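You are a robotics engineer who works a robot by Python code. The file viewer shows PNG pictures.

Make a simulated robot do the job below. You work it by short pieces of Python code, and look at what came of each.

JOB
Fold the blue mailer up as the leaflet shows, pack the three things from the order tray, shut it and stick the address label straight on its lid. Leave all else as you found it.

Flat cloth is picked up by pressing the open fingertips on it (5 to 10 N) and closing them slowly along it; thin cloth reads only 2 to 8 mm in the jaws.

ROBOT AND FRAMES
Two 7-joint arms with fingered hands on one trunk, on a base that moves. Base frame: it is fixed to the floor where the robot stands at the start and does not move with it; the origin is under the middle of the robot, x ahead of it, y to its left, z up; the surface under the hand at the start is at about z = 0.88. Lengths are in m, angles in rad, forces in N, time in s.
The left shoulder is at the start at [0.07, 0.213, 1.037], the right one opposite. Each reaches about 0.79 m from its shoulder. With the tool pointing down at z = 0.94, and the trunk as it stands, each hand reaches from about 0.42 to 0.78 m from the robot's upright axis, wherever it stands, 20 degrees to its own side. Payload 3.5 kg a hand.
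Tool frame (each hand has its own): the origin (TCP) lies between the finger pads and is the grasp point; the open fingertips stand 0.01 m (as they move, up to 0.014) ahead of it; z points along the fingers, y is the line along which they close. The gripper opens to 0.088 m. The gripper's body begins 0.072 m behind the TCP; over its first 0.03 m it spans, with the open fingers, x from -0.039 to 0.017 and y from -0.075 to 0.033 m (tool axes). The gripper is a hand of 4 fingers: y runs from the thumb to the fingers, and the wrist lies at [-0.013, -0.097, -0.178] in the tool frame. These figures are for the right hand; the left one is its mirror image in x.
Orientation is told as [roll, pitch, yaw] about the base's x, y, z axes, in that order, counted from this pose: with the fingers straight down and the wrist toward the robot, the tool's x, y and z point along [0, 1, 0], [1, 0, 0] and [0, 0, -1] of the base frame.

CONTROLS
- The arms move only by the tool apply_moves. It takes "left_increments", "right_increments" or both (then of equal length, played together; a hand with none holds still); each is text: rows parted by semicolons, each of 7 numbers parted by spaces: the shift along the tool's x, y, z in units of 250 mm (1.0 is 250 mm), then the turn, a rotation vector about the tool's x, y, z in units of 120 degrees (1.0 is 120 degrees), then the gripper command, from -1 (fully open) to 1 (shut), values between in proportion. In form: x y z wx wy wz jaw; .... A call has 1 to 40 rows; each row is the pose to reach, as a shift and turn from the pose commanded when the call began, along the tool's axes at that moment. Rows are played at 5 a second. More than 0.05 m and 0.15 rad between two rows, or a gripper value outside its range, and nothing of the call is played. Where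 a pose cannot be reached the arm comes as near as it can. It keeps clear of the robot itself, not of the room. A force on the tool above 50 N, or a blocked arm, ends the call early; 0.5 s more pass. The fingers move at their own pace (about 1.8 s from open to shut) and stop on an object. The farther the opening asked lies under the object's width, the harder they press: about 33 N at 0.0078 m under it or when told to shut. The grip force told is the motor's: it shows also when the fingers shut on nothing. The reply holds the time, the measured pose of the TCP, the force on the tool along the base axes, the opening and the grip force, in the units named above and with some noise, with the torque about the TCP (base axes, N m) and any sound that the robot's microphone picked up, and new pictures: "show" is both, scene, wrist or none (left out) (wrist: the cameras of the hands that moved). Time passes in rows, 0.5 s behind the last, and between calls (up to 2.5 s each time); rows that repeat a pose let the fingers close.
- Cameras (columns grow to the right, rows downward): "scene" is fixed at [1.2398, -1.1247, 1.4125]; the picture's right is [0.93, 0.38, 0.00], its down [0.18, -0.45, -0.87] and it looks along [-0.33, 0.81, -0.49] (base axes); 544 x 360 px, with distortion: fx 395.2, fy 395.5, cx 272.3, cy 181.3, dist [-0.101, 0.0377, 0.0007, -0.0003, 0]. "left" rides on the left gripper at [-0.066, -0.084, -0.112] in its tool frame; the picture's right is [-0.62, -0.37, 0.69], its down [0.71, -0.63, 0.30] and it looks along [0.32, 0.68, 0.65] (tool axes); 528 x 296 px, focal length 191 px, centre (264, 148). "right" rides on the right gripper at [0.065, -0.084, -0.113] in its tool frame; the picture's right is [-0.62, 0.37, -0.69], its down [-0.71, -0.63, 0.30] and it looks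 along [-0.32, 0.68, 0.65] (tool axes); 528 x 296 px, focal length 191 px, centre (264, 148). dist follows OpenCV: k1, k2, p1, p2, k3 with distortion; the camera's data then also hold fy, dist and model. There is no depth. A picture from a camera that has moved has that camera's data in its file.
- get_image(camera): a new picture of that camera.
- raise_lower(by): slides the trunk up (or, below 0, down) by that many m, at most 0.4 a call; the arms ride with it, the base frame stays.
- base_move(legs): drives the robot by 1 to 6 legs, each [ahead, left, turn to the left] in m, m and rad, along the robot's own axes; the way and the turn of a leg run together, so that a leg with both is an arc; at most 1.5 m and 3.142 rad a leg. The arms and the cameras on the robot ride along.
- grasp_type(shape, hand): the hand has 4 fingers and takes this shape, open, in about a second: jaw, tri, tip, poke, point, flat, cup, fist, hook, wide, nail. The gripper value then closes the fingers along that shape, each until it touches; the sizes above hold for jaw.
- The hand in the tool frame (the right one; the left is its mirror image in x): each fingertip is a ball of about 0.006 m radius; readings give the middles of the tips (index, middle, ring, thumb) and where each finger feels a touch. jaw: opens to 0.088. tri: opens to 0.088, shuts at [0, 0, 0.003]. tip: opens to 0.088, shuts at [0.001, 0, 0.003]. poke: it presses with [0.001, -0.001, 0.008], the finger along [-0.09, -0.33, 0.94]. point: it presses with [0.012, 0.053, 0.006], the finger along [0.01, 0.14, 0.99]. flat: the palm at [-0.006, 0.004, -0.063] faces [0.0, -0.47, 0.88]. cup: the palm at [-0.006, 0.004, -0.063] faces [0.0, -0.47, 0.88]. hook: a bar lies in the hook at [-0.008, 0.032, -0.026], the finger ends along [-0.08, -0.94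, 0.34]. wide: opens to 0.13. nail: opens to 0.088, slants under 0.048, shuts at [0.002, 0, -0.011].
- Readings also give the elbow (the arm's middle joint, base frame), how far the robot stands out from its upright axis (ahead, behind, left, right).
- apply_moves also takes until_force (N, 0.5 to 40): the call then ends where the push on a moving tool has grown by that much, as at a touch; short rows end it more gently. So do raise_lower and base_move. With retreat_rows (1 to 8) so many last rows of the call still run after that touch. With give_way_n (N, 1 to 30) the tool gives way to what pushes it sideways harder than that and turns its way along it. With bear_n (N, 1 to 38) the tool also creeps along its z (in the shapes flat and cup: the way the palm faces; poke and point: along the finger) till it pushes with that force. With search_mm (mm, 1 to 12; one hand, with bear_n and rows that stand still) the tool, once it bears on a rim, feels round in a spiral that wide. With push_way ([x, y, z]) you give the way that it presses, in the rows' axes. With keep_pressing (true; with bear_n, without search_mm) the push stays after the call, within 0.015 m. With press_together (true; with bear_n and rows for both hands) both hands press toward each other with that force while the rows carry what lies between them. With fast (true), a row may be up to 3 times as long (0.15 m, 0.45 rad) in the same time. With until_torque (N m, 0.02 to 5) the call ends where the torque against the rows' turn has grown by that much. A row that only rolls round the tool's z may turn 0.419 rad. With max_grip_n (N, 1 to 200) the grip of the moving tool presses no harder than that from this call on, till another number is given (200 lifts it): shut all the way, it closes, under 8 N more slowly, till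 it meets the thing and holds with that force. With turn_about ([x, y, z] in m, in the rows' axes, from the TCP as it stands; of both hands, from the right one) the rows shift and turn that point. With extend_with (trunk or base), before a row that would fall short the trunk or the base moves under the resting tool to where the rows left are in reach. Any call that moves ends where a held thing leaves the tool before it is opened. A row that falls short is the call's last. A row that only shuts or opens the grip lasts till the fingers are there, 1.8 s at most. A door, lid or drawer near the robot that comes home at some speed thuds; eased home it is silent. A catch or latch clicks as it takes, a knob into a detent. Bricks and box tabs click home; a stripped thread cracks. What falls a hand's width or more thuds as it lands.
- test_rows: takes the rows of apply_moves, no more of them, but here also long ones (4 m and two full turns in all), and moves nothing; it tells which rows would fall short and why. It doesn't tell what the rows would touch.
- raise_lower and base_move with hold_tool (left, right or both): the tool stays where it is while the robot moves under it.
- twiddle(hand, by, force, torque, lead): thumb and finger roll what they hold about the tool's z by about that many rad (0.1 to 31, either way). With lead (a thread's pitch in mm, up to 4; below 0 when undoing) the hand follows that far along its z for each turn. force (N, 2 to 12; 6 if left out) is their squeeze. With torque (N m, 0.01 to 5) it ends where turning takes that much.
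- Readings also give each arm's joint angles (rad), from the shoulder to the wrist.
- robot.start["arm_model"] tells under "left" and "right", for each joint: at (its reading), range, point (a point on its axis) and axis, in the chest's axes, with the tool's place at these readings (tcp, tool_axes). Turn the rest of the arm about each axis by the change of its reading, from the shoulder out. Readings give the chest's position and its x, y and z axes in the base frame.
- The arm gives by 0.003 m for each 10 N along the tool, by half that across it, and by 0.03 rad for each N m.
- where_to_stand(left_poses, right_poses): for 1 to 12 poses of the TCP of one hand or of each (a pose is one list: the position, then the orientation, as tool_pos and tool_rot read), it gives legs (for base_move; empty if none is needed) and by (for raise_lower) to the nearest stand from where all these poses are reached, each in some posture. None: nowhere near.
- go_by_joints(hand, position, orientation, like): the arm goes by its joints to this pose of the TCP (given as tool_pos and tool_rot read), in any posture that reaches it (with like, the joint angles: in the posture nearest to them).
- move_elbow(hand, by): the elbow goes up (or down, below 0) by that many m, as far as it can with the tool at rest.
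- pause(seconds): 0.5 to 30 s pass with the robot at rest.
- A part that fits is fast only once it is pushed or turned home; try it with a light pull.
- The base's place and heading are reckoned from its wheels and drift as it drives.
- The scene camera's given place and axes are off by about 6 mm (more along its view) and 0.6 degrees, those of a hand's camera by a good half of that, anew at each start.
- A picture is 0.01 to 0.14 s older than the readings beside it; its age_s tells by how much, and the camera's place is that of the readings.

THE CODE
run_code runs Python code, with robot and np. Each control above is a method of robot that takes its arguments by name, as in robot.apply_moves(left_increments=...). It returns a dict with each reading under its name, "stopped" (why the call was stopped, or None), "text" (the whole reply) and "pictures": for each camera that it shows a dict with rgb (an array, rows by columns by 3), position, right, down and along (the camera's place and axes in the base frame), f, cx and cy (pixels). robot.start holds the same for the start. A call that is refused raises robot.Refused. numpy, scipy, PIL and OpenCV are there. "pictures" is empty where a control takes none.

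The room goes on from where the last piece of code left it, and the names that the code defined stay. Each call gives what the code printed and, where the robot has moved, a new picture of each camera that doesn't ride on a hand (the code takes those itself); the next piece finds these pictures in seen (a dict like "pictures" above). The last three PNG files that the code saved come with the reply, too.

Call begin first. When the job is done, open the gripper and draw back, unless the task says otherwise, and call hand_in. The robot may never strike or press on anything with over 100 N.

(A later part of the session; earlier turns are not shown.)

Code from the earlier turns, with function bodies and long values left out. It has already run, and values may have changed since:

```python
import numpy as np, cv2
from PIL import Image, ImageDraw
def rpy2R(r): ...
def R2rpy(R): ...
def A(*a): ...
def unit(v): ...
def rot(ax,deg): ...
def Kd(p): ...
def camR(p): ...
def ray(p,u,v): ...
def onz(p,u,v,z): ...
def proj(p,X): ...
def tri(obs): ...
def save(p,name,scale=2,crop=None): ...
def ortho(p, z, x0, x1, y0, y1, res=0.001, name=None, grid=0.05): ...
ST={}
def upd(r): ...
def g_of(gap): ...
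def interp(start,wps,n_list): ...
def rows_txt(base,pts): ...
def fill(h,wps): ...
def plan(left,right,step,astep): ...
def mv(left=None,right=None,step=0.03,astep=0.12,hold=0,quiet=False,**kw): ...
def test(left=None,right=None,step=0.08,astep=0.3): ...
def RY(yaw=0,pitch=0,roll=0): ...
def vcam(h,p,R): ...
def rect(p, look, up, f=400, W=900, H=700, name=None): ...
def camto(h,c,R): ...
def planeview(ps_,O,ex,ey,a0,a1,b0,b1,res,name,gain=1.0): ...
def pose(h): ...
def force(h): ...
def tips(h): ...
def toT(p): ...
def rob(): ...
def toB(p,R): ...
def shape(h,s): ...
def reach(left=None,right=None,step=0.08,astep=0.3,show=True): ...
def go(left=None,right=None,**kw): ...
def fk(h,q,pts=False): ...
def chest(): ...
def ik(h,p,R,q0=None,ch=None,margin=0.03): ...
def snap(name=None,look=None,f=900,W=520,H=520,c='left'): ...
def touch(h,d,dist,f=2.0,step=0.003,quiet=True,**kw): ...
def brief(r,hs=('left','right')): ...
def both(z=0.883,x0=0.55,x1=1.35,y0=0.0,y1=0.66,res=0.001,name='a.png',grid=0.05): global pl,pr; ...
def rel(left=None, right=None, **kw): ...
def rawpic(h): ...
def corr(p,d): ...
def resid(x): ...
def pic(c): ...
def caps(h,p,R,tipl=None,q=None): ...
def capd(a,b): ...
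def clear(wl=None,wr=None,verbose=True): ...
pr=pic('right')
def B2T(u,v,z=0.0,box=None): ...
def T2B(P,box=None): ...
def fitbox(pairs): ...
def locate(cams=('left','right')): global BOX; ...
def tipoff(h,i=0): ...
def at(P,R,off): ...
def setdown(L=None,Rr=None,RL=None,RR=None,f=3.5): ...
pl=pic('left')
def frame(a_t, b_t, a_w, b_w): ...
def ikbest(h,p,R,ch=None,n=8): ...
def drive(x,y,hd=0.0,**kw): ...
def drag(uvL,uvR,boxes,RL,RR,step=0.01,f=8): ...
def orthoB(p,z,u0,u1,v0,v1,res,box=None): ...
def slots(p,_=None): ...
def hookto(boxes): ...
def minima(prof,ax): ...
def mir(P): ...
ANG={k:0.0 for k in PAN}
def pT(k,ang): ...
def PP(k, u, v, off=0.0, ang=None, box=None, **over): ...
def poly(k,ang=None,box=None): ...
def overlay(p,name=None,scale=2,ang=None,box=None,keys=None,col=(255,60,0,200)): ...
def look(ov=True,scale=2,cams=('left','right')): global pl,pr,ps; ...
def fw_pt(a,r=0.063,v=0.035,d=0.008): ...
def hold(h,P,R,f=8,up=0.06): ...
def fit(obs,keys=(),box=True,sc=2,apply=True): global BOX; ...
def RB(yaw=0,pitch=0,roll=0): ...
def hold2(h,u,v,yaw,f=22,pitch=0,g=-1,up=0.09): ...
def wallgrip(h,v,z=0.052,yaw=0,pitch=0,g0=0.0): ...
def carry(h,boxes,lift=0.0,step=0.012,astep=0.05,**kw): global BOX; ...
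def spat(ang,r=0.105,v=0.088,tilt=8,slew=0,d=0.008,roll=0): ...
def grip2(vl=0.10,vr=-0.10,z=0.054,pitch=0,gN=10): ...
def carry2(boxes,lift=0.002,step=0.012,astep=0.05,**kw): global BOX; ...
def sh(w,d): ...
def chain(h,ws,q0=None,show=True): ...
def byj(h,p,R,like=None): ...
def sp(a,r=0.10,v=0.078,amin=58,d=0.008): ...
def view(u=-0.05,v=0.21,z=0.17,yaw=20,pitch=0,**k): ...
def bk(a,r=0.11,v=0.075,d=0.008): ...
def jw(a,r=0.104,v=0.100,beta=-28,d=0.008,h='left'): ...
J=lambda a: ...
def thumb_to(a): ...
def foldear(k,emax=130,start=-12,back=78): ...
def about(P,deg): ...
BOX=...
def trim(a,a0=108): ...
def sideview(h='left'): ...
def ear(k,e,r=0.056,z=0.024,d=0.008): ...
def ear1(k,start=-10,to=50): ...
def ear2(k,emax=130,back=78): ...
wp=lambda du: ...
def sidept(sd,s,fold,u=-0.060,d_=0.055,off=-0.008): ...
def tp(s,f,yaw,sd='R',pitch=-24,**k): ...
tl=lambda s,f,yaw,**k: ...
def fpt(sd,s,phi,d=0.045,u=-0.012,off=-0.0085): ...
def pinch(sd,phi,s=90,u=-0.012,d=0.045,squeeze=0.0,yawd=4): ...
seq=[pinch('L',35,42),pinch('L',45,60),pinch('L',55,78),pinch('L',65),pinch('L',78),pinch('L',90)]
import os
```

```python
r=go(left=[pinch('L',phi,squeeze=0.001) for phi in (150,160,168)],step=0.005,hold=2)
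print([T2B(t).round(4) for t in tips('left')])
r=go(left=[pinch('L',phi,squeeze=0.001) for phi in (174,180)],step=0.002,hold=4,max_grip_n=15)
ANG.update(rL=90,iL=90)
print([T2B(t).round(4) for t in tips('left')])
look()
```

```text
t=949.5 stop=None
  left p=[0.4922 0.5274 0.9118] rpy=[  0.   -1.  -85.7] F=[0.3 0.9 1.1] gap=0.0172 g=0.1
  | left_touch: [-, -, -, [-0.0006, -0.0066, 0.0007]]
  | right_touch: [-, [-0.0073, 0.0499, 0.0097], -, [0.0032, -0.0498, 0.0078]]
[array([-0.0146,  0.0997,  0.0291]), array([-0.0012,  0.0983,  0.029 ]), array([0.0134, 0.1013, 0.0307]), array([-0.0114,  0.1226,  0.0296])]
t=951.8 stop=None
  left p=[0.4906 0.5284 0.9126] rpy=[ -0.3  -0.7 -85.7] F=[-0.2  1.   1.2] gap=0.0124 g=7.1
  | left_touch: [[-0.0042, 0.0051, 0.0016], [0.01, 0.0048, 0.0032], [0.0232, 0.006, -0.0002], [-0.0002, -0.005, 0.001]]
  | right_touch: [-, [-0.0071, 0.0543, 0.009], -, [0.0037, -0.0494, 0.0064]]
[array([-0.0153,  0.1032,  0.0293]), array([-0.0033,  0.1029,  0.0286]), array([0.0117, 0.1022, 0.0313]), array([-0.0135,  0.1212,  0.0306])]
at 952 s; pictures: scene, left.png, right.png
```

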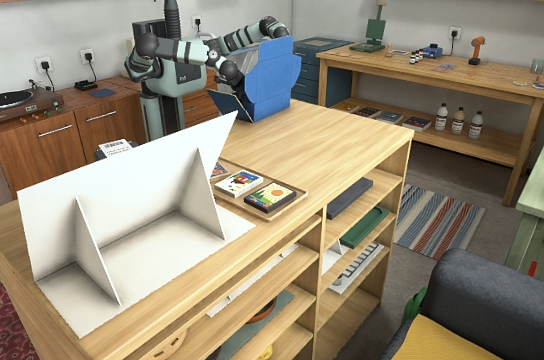

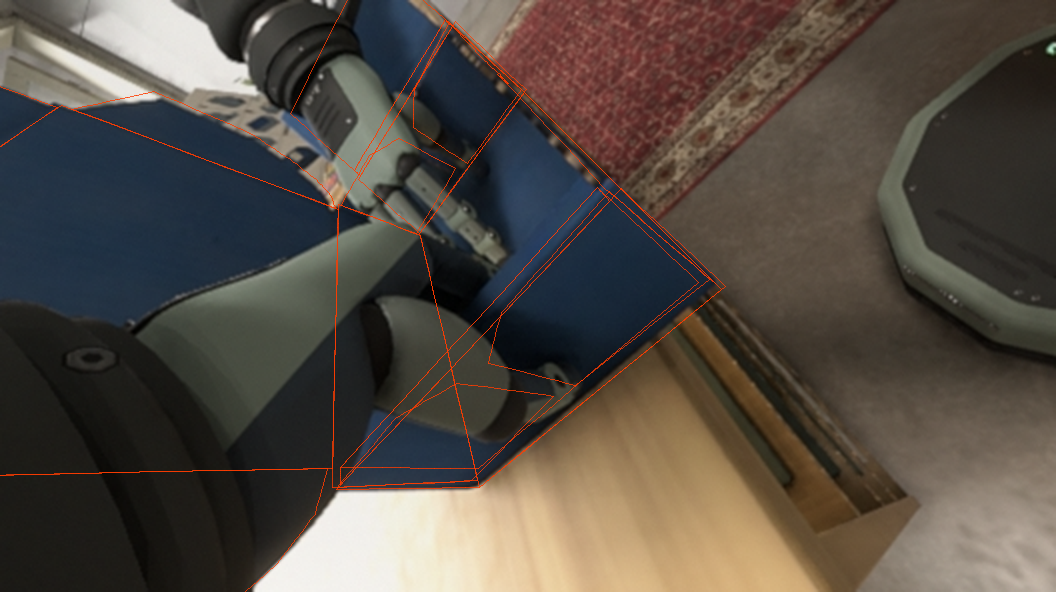

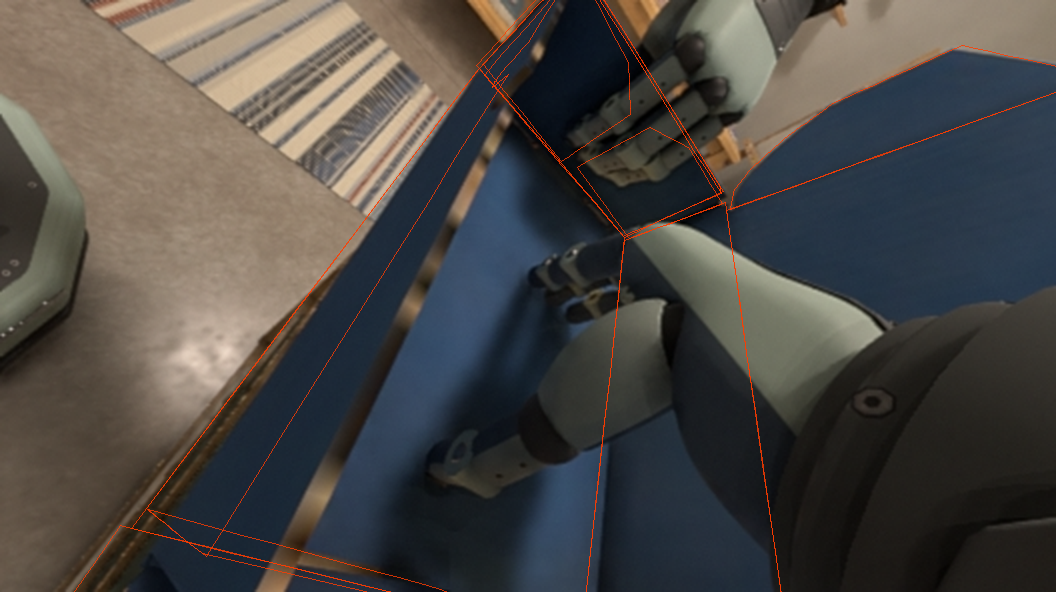

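```python
print(r['text'])
r=mv(left=[(None,None,1.0)],hold=5,max_grip_n=15)
print([k for k in r.keys()])
```

```text
clock: 951.8
left_tool_pos: [0.6249, 0.3597, 0.9126]
left_tool_rot: [-0.005, -0.012, -1.796]
left_contact_force: [0.1, 1.0, 1.2]
left_mean force: [1.03, 1.27, 0.66]
left_moment: [0.01, -0.03, -0.03]
left_finger_gap: 0.0124
left_gripper_force: 7.1
left_shape: jaw
left_fingertips: [[-0.0037, 0.0084, 0.0024], [0.0083, 0.0095, 0.0031], [0.0232, 0.0112, 0.0003], [-0.0007, -0.0094, 0.0009]]
left_touch: [[-0.0042, 0.0051, 0.0016], [0.01, 0.0048, 0.0032], [0.0232, 0.006, -0.0002], [-0.0002, -0.005, 0.001]]
left_joint angles: [2.093, 0.611, 1.131, 1.482, 0.791, -0.759, -1.859]
left_elbow: [0.4843, 0.6642, 1.1433]
right_tool_pos: [0.5896, 0.2144, 0.8907]
right_tool_rot: [-0.007, -0.017, 1.07]
right_contact_force: [-1.7, -3.0, 19.2]
right_mean force: [-1.28, -1.99, 19.68]
right_still pressing with: 20
right_moment: [0.27, -0.23, -0.14]
right_finger_gap: 0.078
right_gripper_force: 0.1
right_shape: jaw
right_fingertips: [[0.0051, 0.0498, 0.0027], [-0.0085, 0.0526, 0.0034], [-0.0231, 0.051, 0.0001], [0.0015, -0.0455, 0.0014]]
right_touch: [-, [-0.0071, 0.0543, 0.009], -, [0.0037, -0.0494, 0.0064]]
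right_joint angles: [2.121, 0.443, 0.986, 1.527, 0.49, -0.6, -1.511]
right_elbow: [0.2956, 0.0139, 1.1598]
left joints allow a turn about the tool's z of: [2.618, -2.793]
trunk travel left (down, up): [-0.588, 0.252]
robot x, y, heading: [0.0931, 0.4112, -0.304]
stands out: [0.577, 0.265, 0.437, 0.395]
chest position: [0.0942, 0.411, 1.0272]
chest axes: [[0.9538, -0.3005, -0.0011], [0.3005, 0.9538, -0.0002], [0.0011, -0.0002, 1.0]]
t=955.8 stop=None
  left p=[0.4907 0.5286 0.9125] rpy=[ -0.3  -0.7 -85.7] F=[1.1 0.5 1.3] gap=0.0098 g=14.7
  | left_touch: [[-0.0054, 0.0054, 0.0021], [0.0089, 0.005, 0.0021], [0.0229, 0.0062, -0.0001], [-0.0004, -0.0043, 0.002]]
  | right_touch: [-, [-0.0068, 0.0535, 0.009], -, [0.004, -0.0516, 0.007]]
['stopped', 'text', 'clock', 'left_tool_pos', 'left_tool_rot', 'left_contact_force', 'left_mean force', 'left_moment', 'left_finger_gap', 'left_gripper_force', 'left_shape', 'left_fingertips', 'left_touch', 'left_joint angles', 'left_elbow', 'right_tool_pos', 'right_tool_rot', 'right_contact_force', 'right_mean force', 'right_still pressing with', 'right_moment', 'right_finger_gap', 'right_gripper_force', 'right_shape', 'right_fingertips', 'right_touch', 'right_joint angles', 'right_elbow', "left joints allow a turn about the tool's z of", 'trunk travel left (down, up)', 'robot x, y, heading', 'stands out', 'chest position', 'chest axes', 'pictures']
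at 956 s; pictures: scene
```

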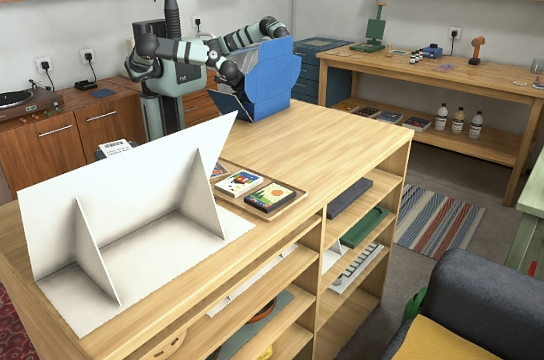

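```python
r=mv(left=[(None,None,g_of(0.018))],hold=4)
print([T2B(t).round(4) for t in tips('left')])
r=mv(left=[(None,None,g_of(0.034))],hold=4)
print([T2B(t).round(4) for t in tips('left')])
look(ov=False)
```

```text
t=960.2 stop=None
  left p=[0.4907 0.5277 0.9115] rpy=[ -0.3  -0.7 -85.6] F=[-0.1 -1.2 -0.8] gap=0.0185 g=0.1
  | left_touch: [[-0.0052, 0.0077, 0.0024], [0.0091, 0.0091, 0.0029], -, -]
  | right_touch: [-, [-0.007, 0.0521, 0.0091], -, [0.0037, -0.0518, 0.007]]
[array([-0.0155,  0.0976,  0.0291]), array([-0.002 ,  0.0977,  0.0281]), array([0.0114, 0.0983, 0.0299]), array([-0.0125,  0.1238,  0.0277])]
t=961.8 stop=None
  left p=[0.4906 0.5277 0.9117] rpy=[ -0.3  -0.7 -85.6] F=[ 0.3 -0.5  0.9] gap=0.0338 g=0.1
  | left_touch: [-, [0.0096, 0.019, 0.0048], -, -]
  | right_touch: [-, [-0.0062, 0.0515, 0.009], -, [0.0038, -0.0524, 0.0078]]
[array([-0.015 ,  0.0881,  0.0283]), array([-0.0023,  0.0886,  0.0283]), array([0.0122, 0.0888, 0.0312]), array([-0.0134,  0.1338,  0.0275])]
at 963 s; pictures: scene, left.png, right.png
```

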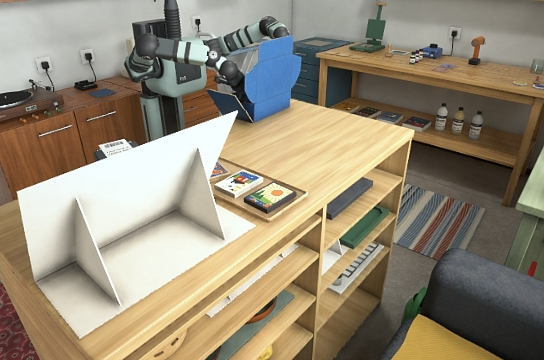

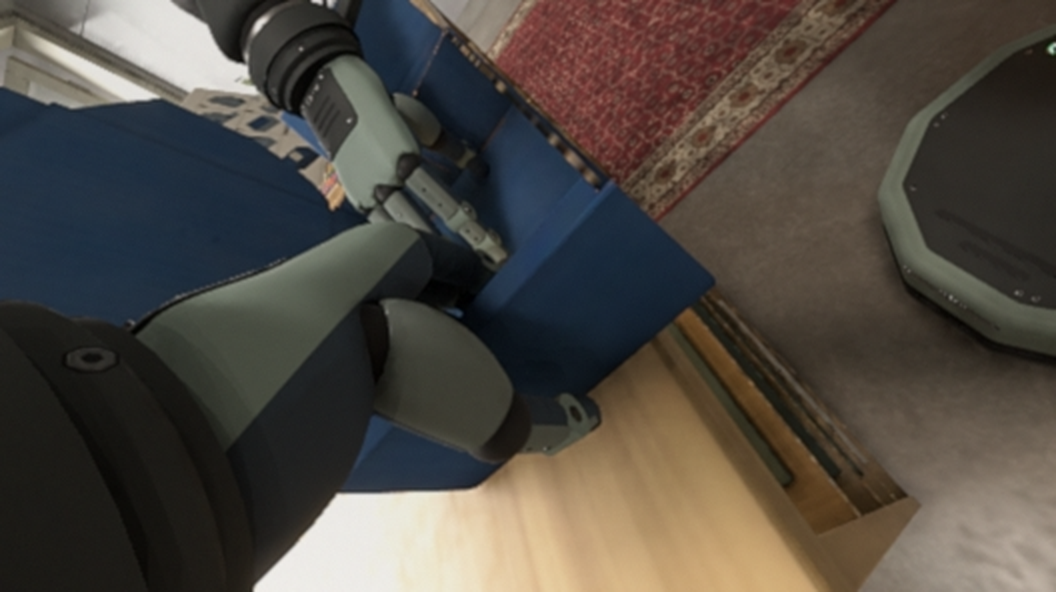

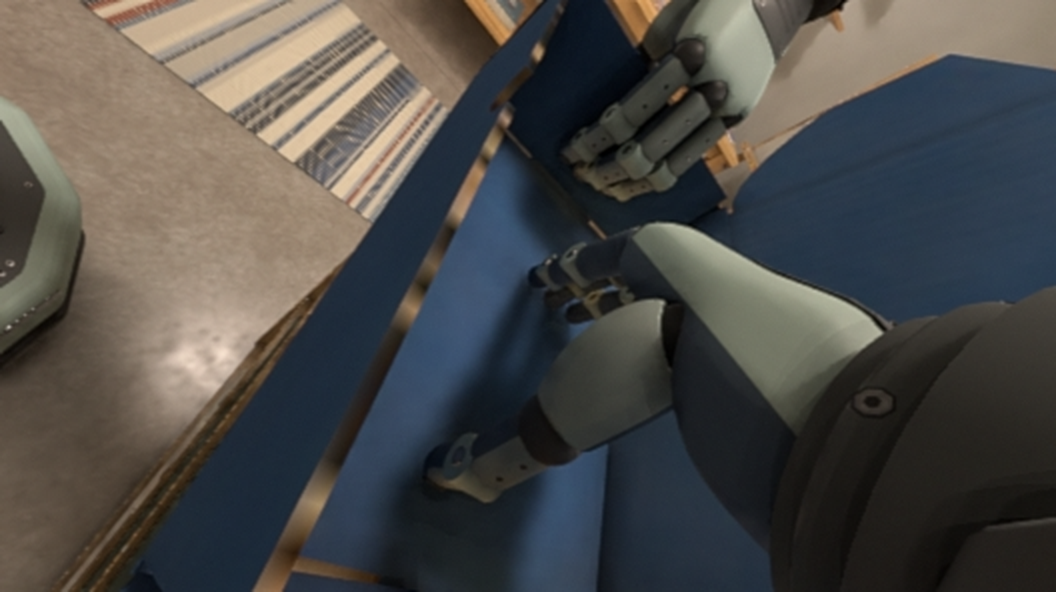

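```python
def zoom(p,X,name,f=1500,W=900,H=700,gain=1.0,up=(0,0,1),gam=1.0):
    q=rect(p,X,A(*up),f=f,W=W,H=H)
    im=q['rgb'].astype(float)/255; im=np.clip((im*gain),0,1)**gam
    q['rgb']=(im*255).astype(np.uint8); Image.fromarray(q['rgb']).save(name); return q
ql=zoom(pl,B2T(-0.06,0.11,0.06),'a.png',f=1400,gain=2.0,gam=0.8)
qr=zoom(pr,B2T(-0.02,0.11,0.03),'b.png',f=1200,gain=2.5,gam=0.8)
```

```text
at 963 s; pictures: a.png, b.png
```

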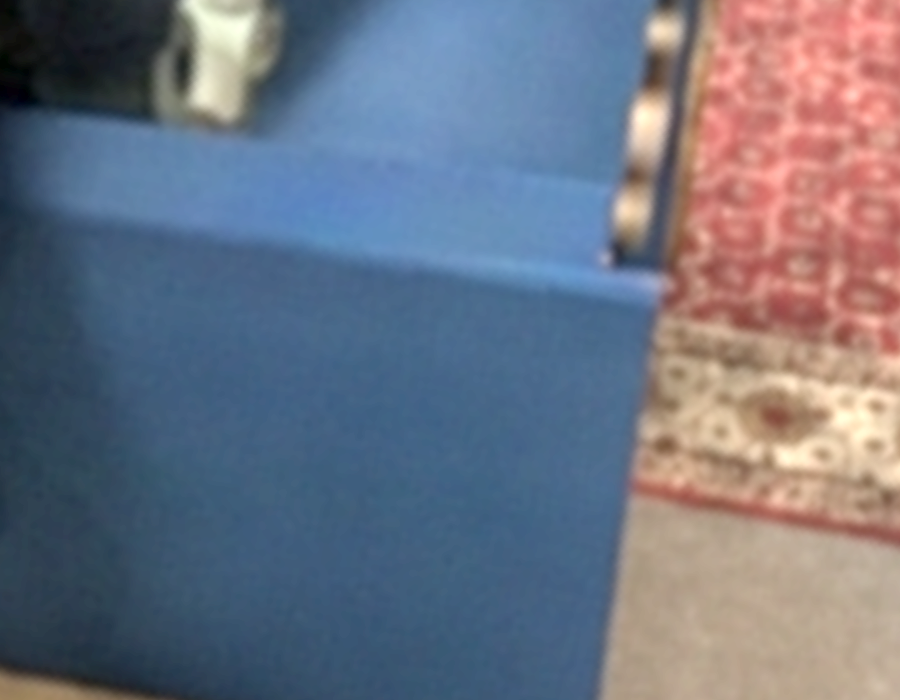

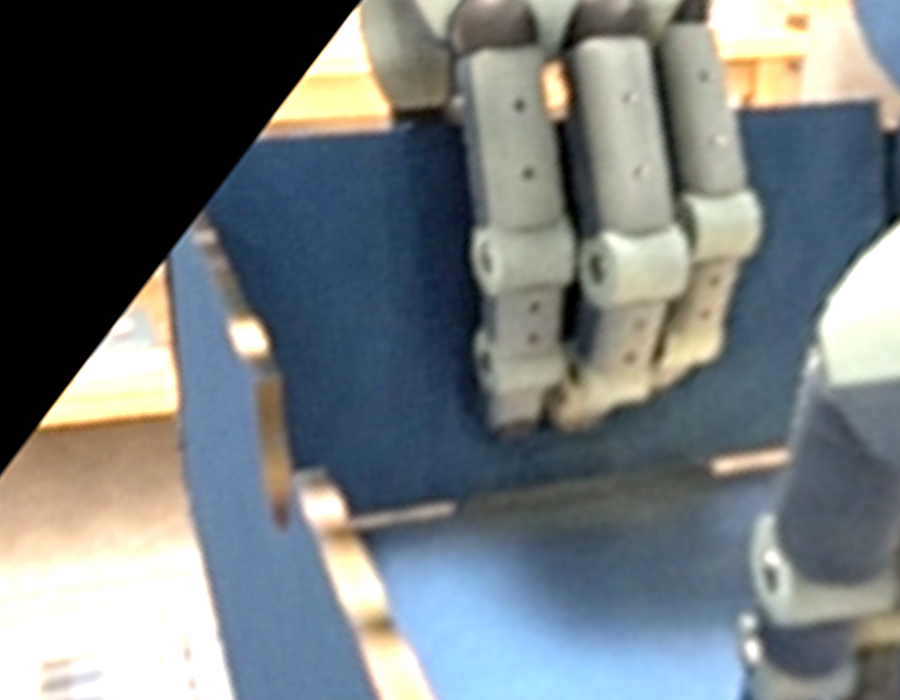

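```python
R=RB(-88,0)
r=go(left=[(B2T(-0.008,0.1135,0.018),R,g_of(0.034))],step=0.005,hold=1)
r=mv(left=[(None,None,1.0)],hold=6,max_grip_n=25)
print([T2B(t).round(4) for t in tips('left')])
look(ov=False)
qr=zoom(pr,B2T(-0.02,0.11,0.03),'b.png',f=1200,gain=2.5,gam=0.8)
```

```text
t=965.5 stop=None
  left p=[0.494  0.5316 0.9012] rpy=[  0.2   0.6 -87.5] F=[-0.1  0.1  0.4] gap=0.0328 g=0.2
  | left_touch: [-, [0.0088, 0.0171, 0.0037], -, -]
  | right_touch: [-, [-0.0076, 0.0529, 0.0089], -, [0.0048, -0.0524, 0.007]]
t=968.7 stop=None
  left p=[0.494  0.5346 0.8974] rpy=[  0.1   0.7 -87.4] F=[-0.6  6.2  0. ] gap=0.0125 g=24.6
  | left_touch: [[-0.0049, 0.011, 0.0017], [0.0092, 0.0121, 0.0017], [0.0228, 0.012, -0.0005], [0.0, 0.0017, 0.0018]]
  | right_touch: [-, [-0.0063, 0.0515, 0.0098], -, [0.0025, -0.0522, 0.0072]]
[array([-0.0134,  0.1027,  0.0144]), array([0.0009, 0.1023, 0.0143]), array([0.0146, 0.102 , 0.0167]), array([-0.0086,  0.119 ,  0.016 ])]
at 969 s; pictures: scene, left.png, right.png, b.png
```

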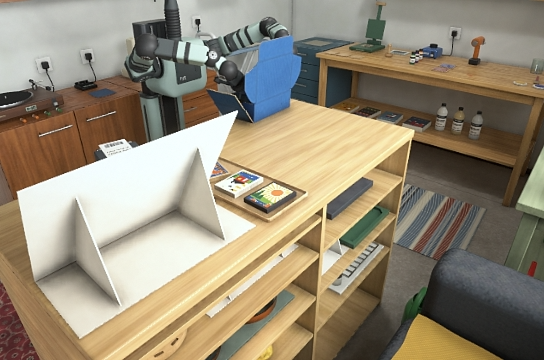

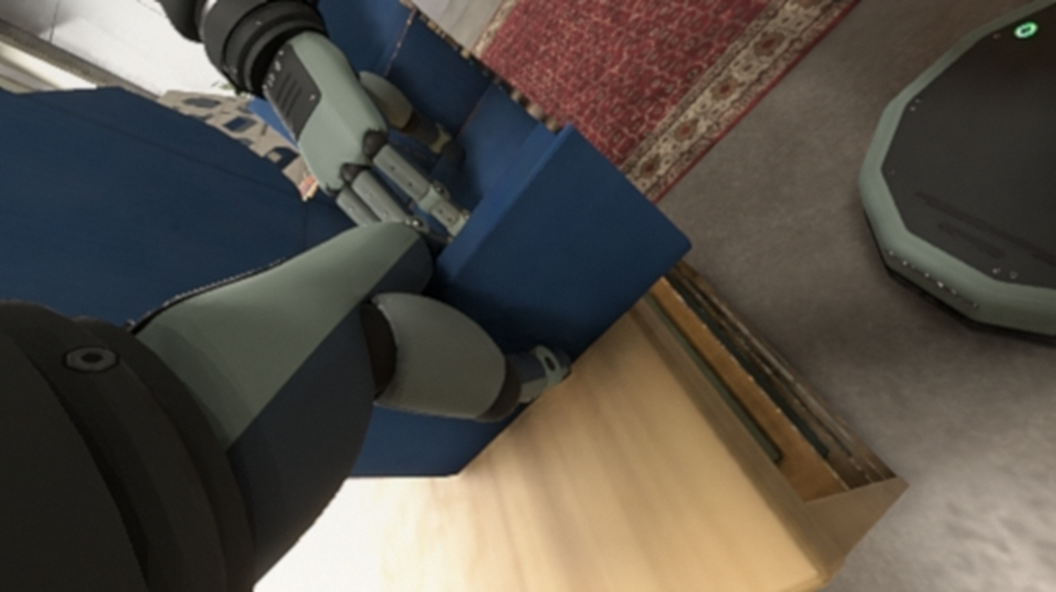

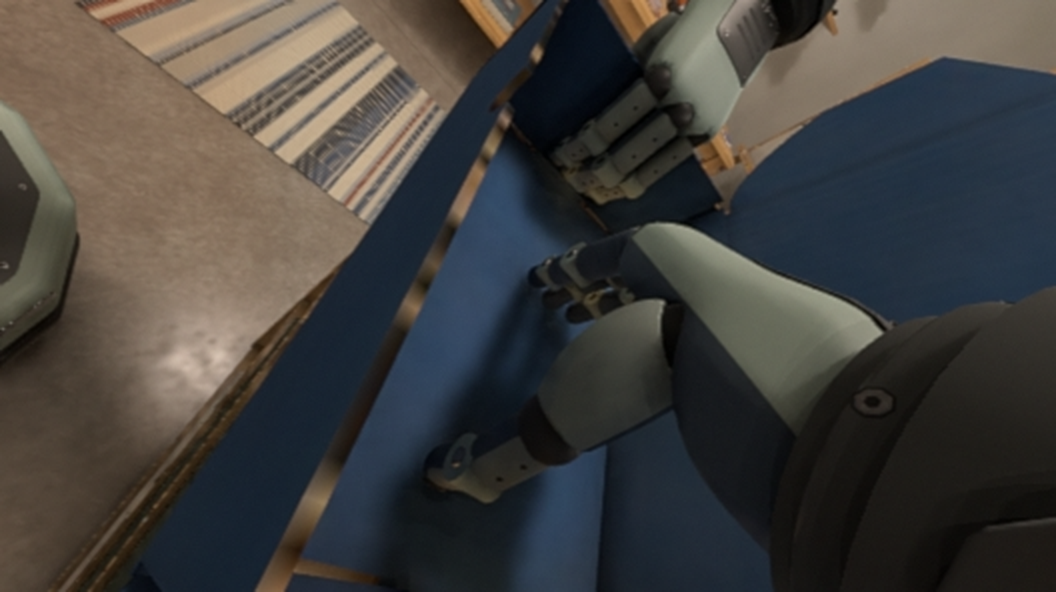

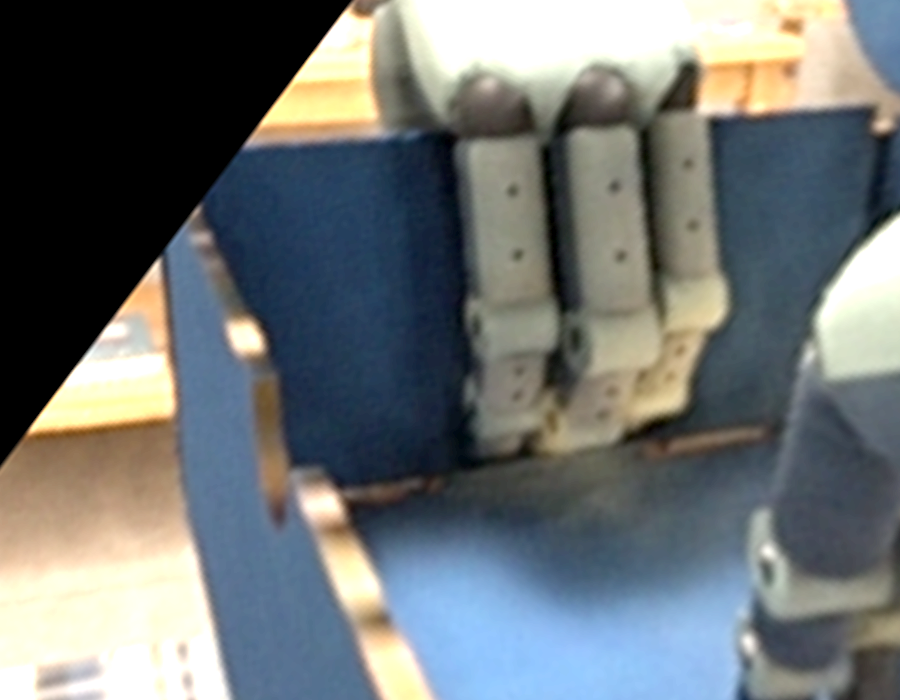

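```python
r=touch('left',A(0,0,-1),0.005,8,0.001,quiet=False,hold=3)
print([T2B(t).round(4) for t in tips('left')])
print(r['text'])
look(ov=False)
qr=zoom(pr,B2T(-0.02,0.11,0.03),'b.png',f=1200,gain=2.5,gam=0.8)
```

```text
t=973.0 stop=None
  left p=[0.4941 0.5345 0.8967] rpy=[  0.1   0.6 -87.4] F=[-2.2  6.8  5.4] gap=0.0119 g=24.5
  | left_touch: [[-0.003, 0.0117, 0.0021], [0.009, 0.0109, 0.001], [0.0231, 0.0107, -0.0008], [0.0003, 0.0016, 0.0012]]
  | right_touch: [-, [-0.0074, 0.0534, 0.0092], -, [0.0033, -0.0518, 0.0068]]
[array([-0.0123,  0.1034,  0.0138]), array([0.0009, 0.1039, 0.0141]), array([0.0153, 0.1039, 0.0163]), array([-0.0083,  0.1198,  0.0152])]
clock: 973.0
left_tool_pos: [0.6301, 0.3645, 0.8967]
left_tool_rot: [0.002, 0.011, -1.826]
left_contact_force: [-0.1, 7.2, 5.4]
left_mean force: [-0.98, 7.33, 4.67]
left_moment: [-0.01, 0.05, -0.03]
left_finger_gap: 0.0119
left_gripper_force: 24.5
left_shape: jaw
left_fingertips: [[-0.0043, 0.0144, 0.0017], [0.0089, 0.0144, 0.0015], [0.0233, 0.0149, -0.0007], [0.0003, -0.0018, 0.0005]]
left_touch: [[-0.003, 0.0117, 0.0021], [0.009, 0.0109, 0.001], [0.0231, 0.0107, -0.0008], [0.0003, 0.0016, 0.0012]]
left_joint angles: [2.079, 0.588, 1.091, 1.454, 0.778, -0.771, -1.911]
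left_elbow: [0.4891, 0.6578, 1.1408]
right_tool_pos: [0.5901, 0.2151, 0.8908]
right_tool_rot: [-0.012, -0.024, 1.077]
right_contact_force: [0.4, -2.1, 19.5]
right_mean force: [-0.44, -1.18, 19.45]
right_still pressing with: 20
right_moment: [0.45, -0.31, -0.07]
right_finger_gap: 0.0781
right_gripper_force: 0.1
right_shape: jaw
right_fingertips: [[0.0051, 0.0498, 0.0027], [-0.0091, 0.0502, 0.0033], [-0.0231, 0.051, 0.0001], [0.0008, -0.0467, 0.0008]]
right_touch: [-, [-0.0074, 0.0534, 0.0092], -, [0.0033, -0.0518, 0.0068]]
right_joint angles: [2.115, 0.447, 0.986, 1.525, 0.48, -0.6, -1.518]
right_elbow: [0.2963, 0.0127, 1.1561]
left joints allow a turn about the tool's z of: [2.618, -2.793]
trunk travel left (down, up): [-0.588, 0.252]
robot x, y, heading: [0.093, 0.4112, -0.304]
stands out: [0.582, 0.265, 0.433, 0.394]
chest position: [0.0941, 0.4125, 1.0271]
chest axes: [[0.9538, -0.3004, 0.0], [0.3004, 0.9538, -0.0011], [0.0004, 0.0011, 1.0]]
at 974 s; pictures: scene, left.png, right.png, b.png
```

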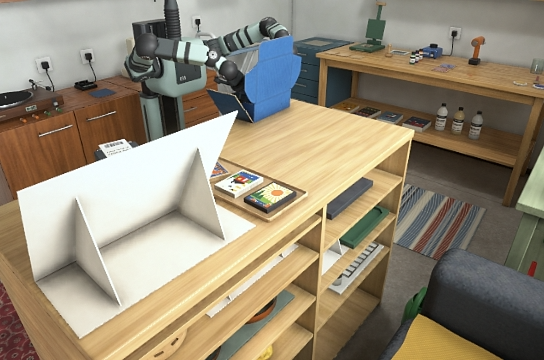

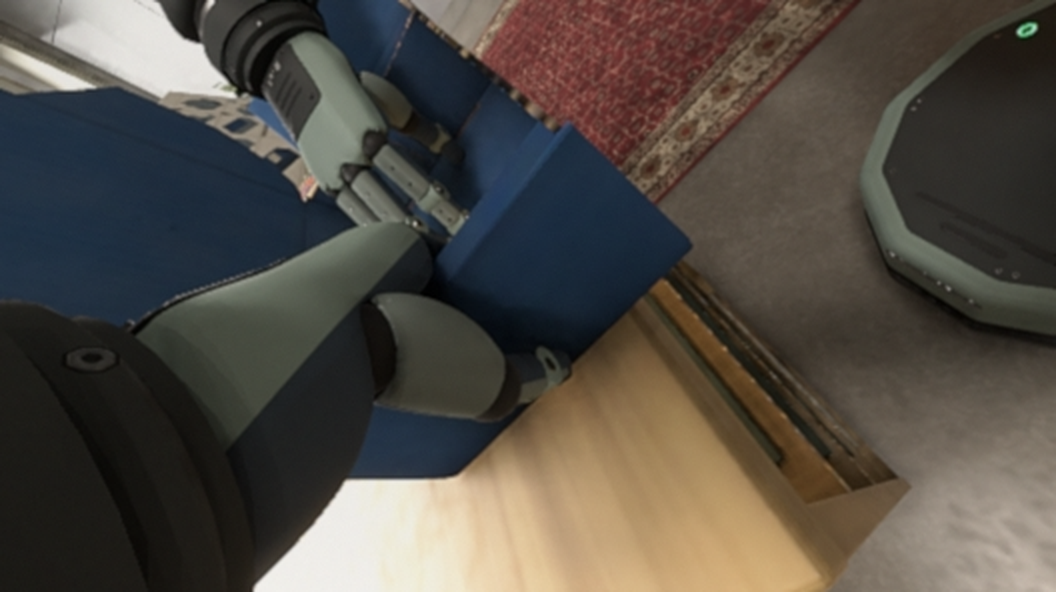

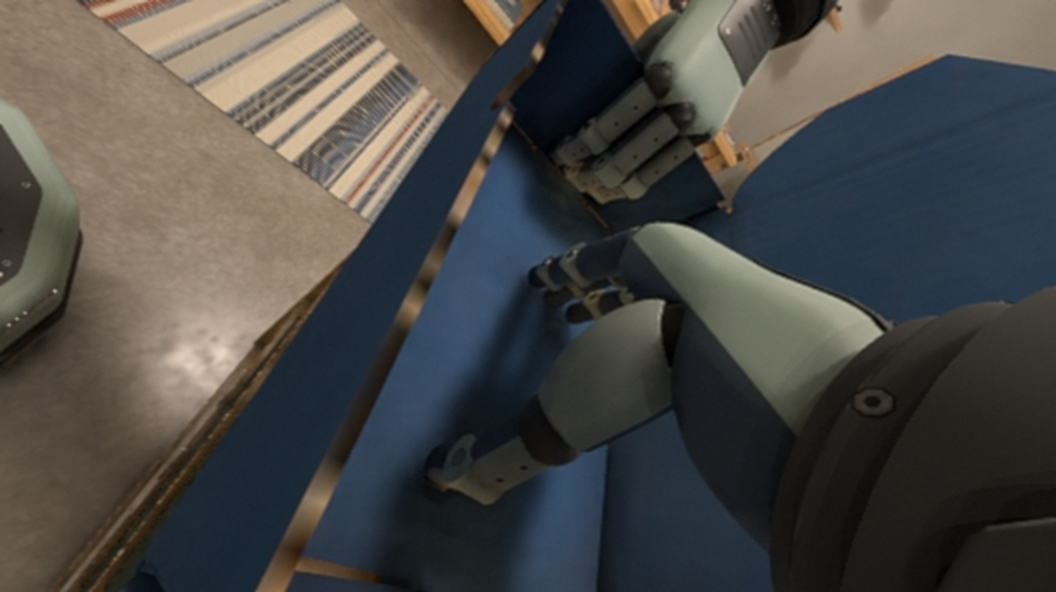

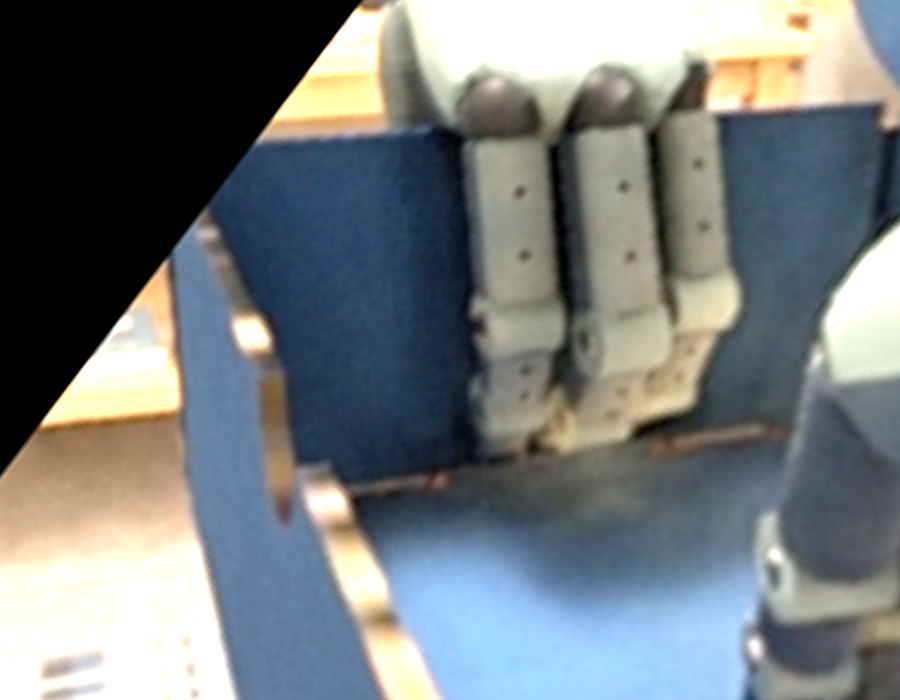

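```python
print([ (k,ST[k]) for k in ST if not k.startswith(('left_','right_'))]); print([k for k in ST if k.startswith(('left','right'))])
print(os.listdir('/workdir/runs/start0')[:10])
```

```text
[('stopped', None), ('clock', 973.0), ('trunk travel left (down, up)', [-0.588, 0.252]), ('robot x, y, heading', [0.093, 0.4112, -0.304]), ('stands out', [0.582, 0.265, 0.433, 0.394]), ('chest position', [0.0941, 0.4125, 1.0271]), ('chest axes', [[0.9538, -0.3004, 0.0], [0.3004, 0.9538, -0.0011], [0.0004, 0.0011, 1.0]]), ('arm_model', {'left': {'at': [2.80701, -0.10594, 0.4756, 1.35001, 0.48293, -0.78487, 0.00489], 'range': [[-1.15192, 2.96706], [-0.40143, 2.56563], [-2.56563, 2.56563], [0.03491, 2.51327], [-1.46608, 1.46608], [-2.00713, 2.00713], [-3.00197, 3.00197]], 'point': [[0.0674, 0.1462, 0.0002], [0.0674, 0.2137, 0.0002], [0.0961, 0.2044, 0.0834], [0.1869, 0.1695, 0.2679], [0.3849, 0.0658, 0.2697], [0.4565, 0.0656, 0.2599], [0.4898, 0.0655, 0.2161]], 'axis': [[0.0, -1.0, 0.0008], [-0.9453, 0.0003, 0.3261], [-0.3243, 0.1051, -0.9401], [0.4636, 0.884, -0.0611], [0.1357, -0.0027, 0.9907], [-0.0039, -1.0, -0.0022], [-0.6049, 0.0006, 0.7963]], 'slides': [False, False, False, False, False, False, False], 'tcp': [0.5541, 0.0528, 0.0824], 'tool_axes': [[0.0, 1.0, -0.0008], [1.0, 0.0, 0.0039], [0.0039, -0.0008, -1.0]]}, 'right': {'at': [2.96444, -0.18012, -0.94056, 1.70885, -1.00339, -0.6634, 0.08604], 'range': [[-1.15192, 2.96706], [-0.40143, 2.56563], [-2.56563, 2.56563], [0.03491, 2.51327], [-1.46608, 1.46608], [-2.00713, 2.00713], [-3.00197, 3.00197]], 'point': [[0.0674, -0.1446, 0.0004], [0.0674, -0.2121, 0.0005], [0.0826, -0.1962, 0.0862], [0.1354, -0.182, 0.2875], [0.2704, -0.3599, 0.2948], [0.3402, -0.3561, 0.2763], [0.3735, -0.3562, 0.2325]], 'axis': [[0.0, -1.0, 0.0008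], [0.9848, -0.0001, -0.1738], [0.171, 0.18, 0.9687], [0.7772, 0.5796, -0.2449], [-0.2528, -0.0689, -0.9651], [0.0683, -0.9962, 0.0532], [0.6048, -0.0011, -0.7964]], 'slides': [False, False, False, False, False, False, False], 'tcp': [0.4377, -0.3438, 0.0988], 'tool_axes': [[0.0001, 1.0, -0.0013], [1.0, -0.0001, 0.0037], [0.0037, -0.0013, -1.0]]}}), ("right joints allow a turn about the tool's z of", [2.269, -1.745]), ('left hand out of reach, approached as far as the arm can', 'row 9 (row 9: the arm is stretched; short by 0.004 m and 0.0 rad)'), ("left joints allow a turn about the tool's z of", [2.618, -2.793]), ('stopped in row 13 (left hand)', "the force on the tool changed by as much as was asked; the commanded pose now lies on the row's line, as far along as the tool got"), ('stopped in row 15 (right hand)', "the force on the tool changed by as much as was asked; the commanded pose now lies on the row's line, as far along as the tool got"), ('stopped in row 3 (left hand)', "the force on the tool changed by as much as was asked; the commanded pose now lies on the row's line, as far along as the tool got"), ('stopped in row 11 (right hand)', "the force on the tool changed by as much as was asked; the commanded pose now lies on the row's line, as far along as the tool got"), ('stopped in row 11 (left hand)', "the force on the tool changed by as much as was asked; the commanded pose now lies on the row's line, as far along as the tool got"), ('stopped in row 4 (left hand)', "the force on the tool changed by as much as was asked; the commanded pose now lies on the row's line, as far along as the tool got"), ('stopped in row 3 (right hand)', "the force on the tool changed by as much as was asked (hand on the other arm); the commanded pose now lies on the row's line, as far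 along as the tool got"), ('stopped in row 7 (left hand)', "the force on the tool changed by as much as was asked; the commanded pose now lies on the row's line, as far along as the tool got"), ('stopped in row 6 (right hand)', "the force on the tool changed by as much as was asked; the commanded pose now lies on the row's line, as far along as the tool got"), ('stopped in row 6 (left hand)', "the force on the tool changed by as much as was asked; the commanded pose now lies on the row's line, as far along as the tool got"), ('stopped in row 5 (left hand)', "the force on the tool changed by as much as was asked; the commanded pose now lies on the row's line, as far along as the tool got"), ('stopped in row 8 (left hand)', "the force on the tool changed by as much as was asked; the commanded pose now lies on the row's line, as far along as the tool got"), ('stopped in row 9 (left hand)', "the force on the tool changed by as much as was asked; the commanded pose now lies on the row's line, as far along as the tool got"), ('stopped in row 9 (right hand)', "the force on the tool changed by as much as was asked; the commanded pose now lies on the row's line, as far along as the tool got"), ('stopped in row 8 (right hand)', "the force on the tool changed by as much as was asked; the commanded pose now lies on the row's line, as far along as the tool got"), ('stopped in row 7 (right hand)', "the force on the tool changed by as much as was asked; the commanded pose now lies on the row's line, as far along as the tool got"), ('right hand out of reach, approached as far as the arm can', 'row 4 (row 4: the arm is stretched; short by 0.011 m and 0.0 rad)')]
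['left_tool_pos', 'left_tool_rot', 'left_contact_force', 'left_moment', 'left_finger_gap', 'left_gripper_force', 'left_shape', 'left_fingertips', 'left_joint angles', 'left_elbow', 'right_tool_pos', 'right_tool_rot', 'right_contact_force', 'right_moment', 'right_finger_gap', 'right_gripper_force', 'right_shape', 'right_fingertips', 'right_joint angles', 'right_elbow', "right joints allow a turn about the tool's z of", 'left_mean force', 'right_mean force', 'left hand out of reach, approached as far as the arm can', "left joints allow a turn about the tool's z of", 'left_touch', 'right_touch', 'right_still pressing with', 'right hand out of reach, approached as far as the arm can', 'left_still pressing with']
['l1.png', 'o3.png', 'now.json', '.link', 'l2.png', '.new', 'a.png', '.mark', 'c.png', 'scene.png']
at 974 s; pictures: none, as the robot has not moved
```

```python
for i in range(4):
    r=rel(left=(0,0.0015,0.0005 if i==0 else 0),hold=2)
    print('   ',[T2B(t).round(4) for t in tips('left')][1::2], r['left_mean force'])
    if force('left')[1]<-6: break
look(ov=False)
qr=zoom(pr,B2T(-0.02,0.11,0.03),'b.png',f=1200,gain=2.5,gam=0.8)
```

```text
t=976.4 stop=None
  left p=[0.4941 0.5343 0.8967] rpy=[  0.1   0.6 -87.5] F=[-1.6  5.3  5.9] gap=0.0119 g=24.6
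  | left_touch: [[-0.0038, 0.0116, 0.0016], [0.0096, 0.0109, 0.001], [0.0228, 0.011, -0.0013], [0.0002, 0.0025, 0.0011]]
  | right_touch: [-, [-0.0068, 0.0529, 0.0094], -, [0.0045, -0.052, 0.0069]]
    [array([0.0008, 0.1037, 0.0141]), array([-0.0084,  0.1196,  0.0152])] [-0.92, 5.95, 4.51]
t=977.2 stop=None
  left p=[0.494  0.5346 0.8967] rpy=[  0.1   0.6 -87.7] F=[-2.7  2.   3.8] gap=0.0119 g=25.5
  | left_touch: [[-0.0037, 0.0106, 0.0022], [0.0089, 0.0108, 0.0002], [0.0228, 0.0103, -0.0013], [-0.0009, 0.0011, 0.001]]
  | right_touch: [-, [-0.0076, 0.0533, 0.0082], -, [0.0034, -0.0508, 0.0073]]
    [array([0.0007, 0.1039, 0.0141]), array([-0.0084,  0.1198,  0.0152])] [-1.29, 2.46, 3.96]
t=977.9 stop=None
  left p=[0.4946 0.5349 0.8984] rpy=[  0.2   0.6 -87.8] F=[-1.5 -0.3  4.1] gap=0.0120 g=25.8
  | left_touch: [[-0.0037, 0.0113, 0.0028], [0.0103, 0.0124, 0.0007], [0.0231, 0.0122, -0.0015], [0.0006, 0.0022, 0.0016]]
  | right_touch: [-, [-0.0073, 0.0527, 0.0106], -, [0.0043, -0.0511, 0.0074]]
    [array([0.0013, 0.1042, 0.0158]), array([-0.0077,  0.119 ,  0.0159])] [-1.16, 0.27, 3.46]
t=978.6 stop=None
  left p=[0.4949 0.5355 0.8986] rpy=[  0.1   0.6 -87.8] F=[-1.9 -3.8  1.4] gap=0.0117 g=25.0
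  | left_touch: [[-0.0052, 0.0118, 0.0035], [0.009, 0.0122, 0.0013], [0.0232, 0.013, -0.0021], [0.0005, 0.0033, 0.0015]]
  | right_touch: [-, [-0.0065, 0.0536, 0.0089], -, [0.0038, -0.051, 0.007]]
    [array([0.0014, 0.1029, 0.0168]), array([-0.0074,  0.1195,  0.0161])] [-2.82, -3.15, 1.63]
at 979 s; pictures: scene, left.png, right.png, b.png
```

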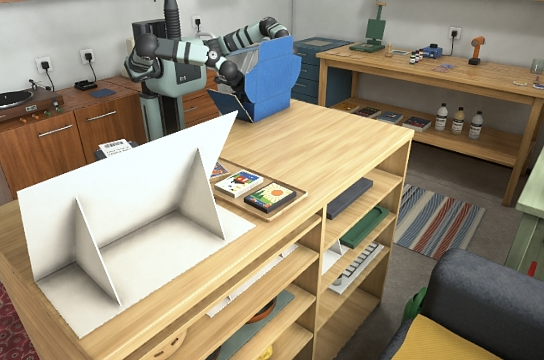

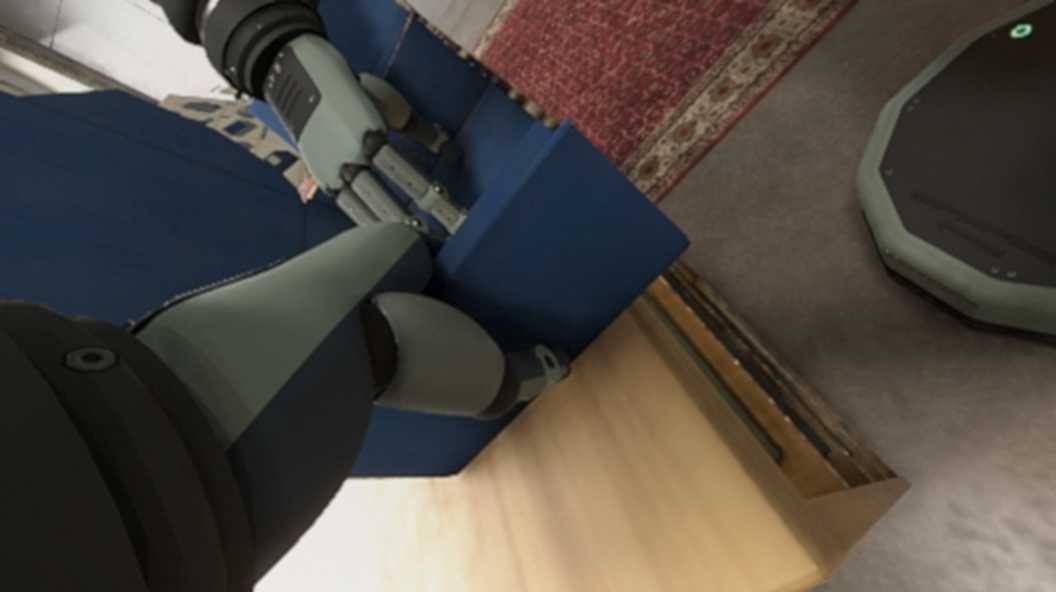

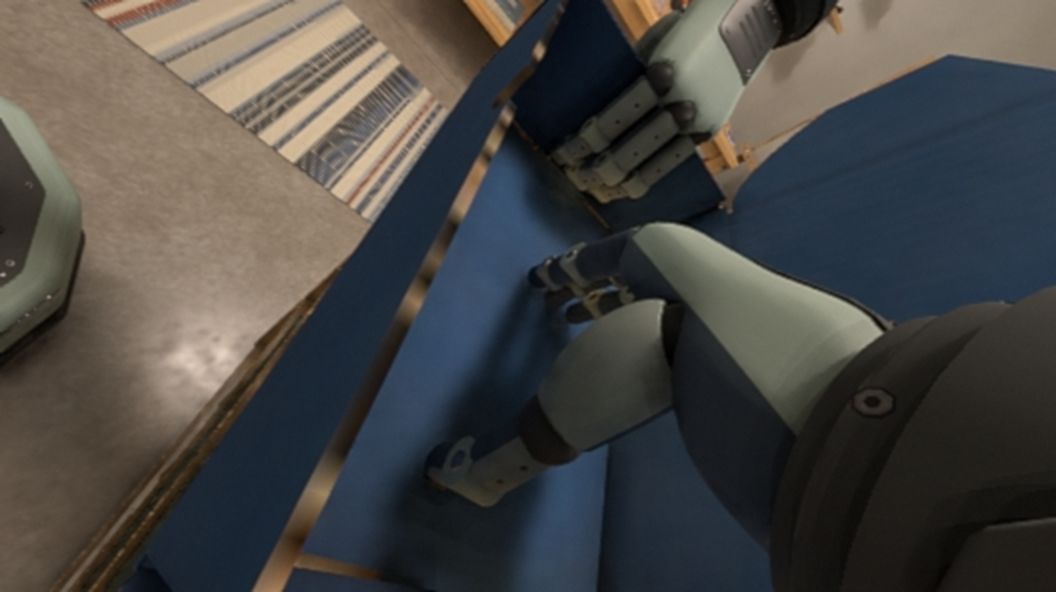

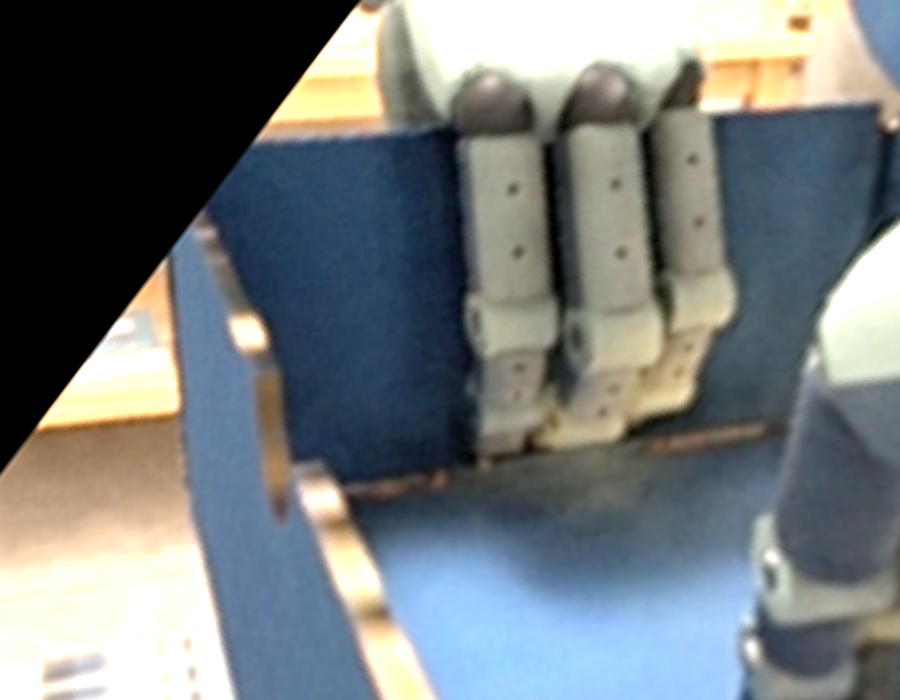

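```python
r=mv(left=[(None,None,g_of(0.020))],hold=4)
print([T2B(t).round(4) for t in tips('left')])
r=mv(left=[(None,None,g_of(0.036))],hold=4)
print([T2B(t).round(4) for t in tips('left')])
look(ov=False)
qr=zoom(pr,B2T(-0.02,0.11,0.03),'b.png',f=1200,gain=2.5,gam=0.8)
```

```text
t=984.3 stop=None
  left p=[0.4949 0.5355 0.8988] rpy=[  0.    0.5 -88.1] F=[ 0.  -1.8 -0.5] gap=0.0191 g=0.1
  | left_touch: [[-0.0057, 0.0136, 0.0033], -, -, -]
  | right_touch: [-, [-0.0073, 0.0518, 0.0088], -, [0.004, -0.0527, 0.0062]]
[array([-0.0131,  0.0996,  0.0147]), array([0.0011, 0.0996, 0.0156]), array([0.0155, 0.0996, 0.0183]), array([-0.0082,  0.1252,  0.0163])]
t=986.3 stop=None
  left p=[0.4948 0.5353 0.8986] rpy=[  0.    0.5 -88.1] F=[ 0.1 -0.8 -1.1] gap=0.0385 g=0.1
  | left_touch: [[-0.0053, 0.0211, 0.0046], -, -, -]
  | right_touch: [-, [-0.0075, 0.0526, 0.0105], -, [0.0039, -0.0521, 0.006]]
[array([-0.0117,  0.0928,  0.0141]), array([0.0019, 0.0932, 0.0148]), array([0.0168, 0.0948, 0.0166]), array([-0.0084,  0.1428,  0.0153])]
at 987 s; pictures: scene, left.png, right.png, b.png
```

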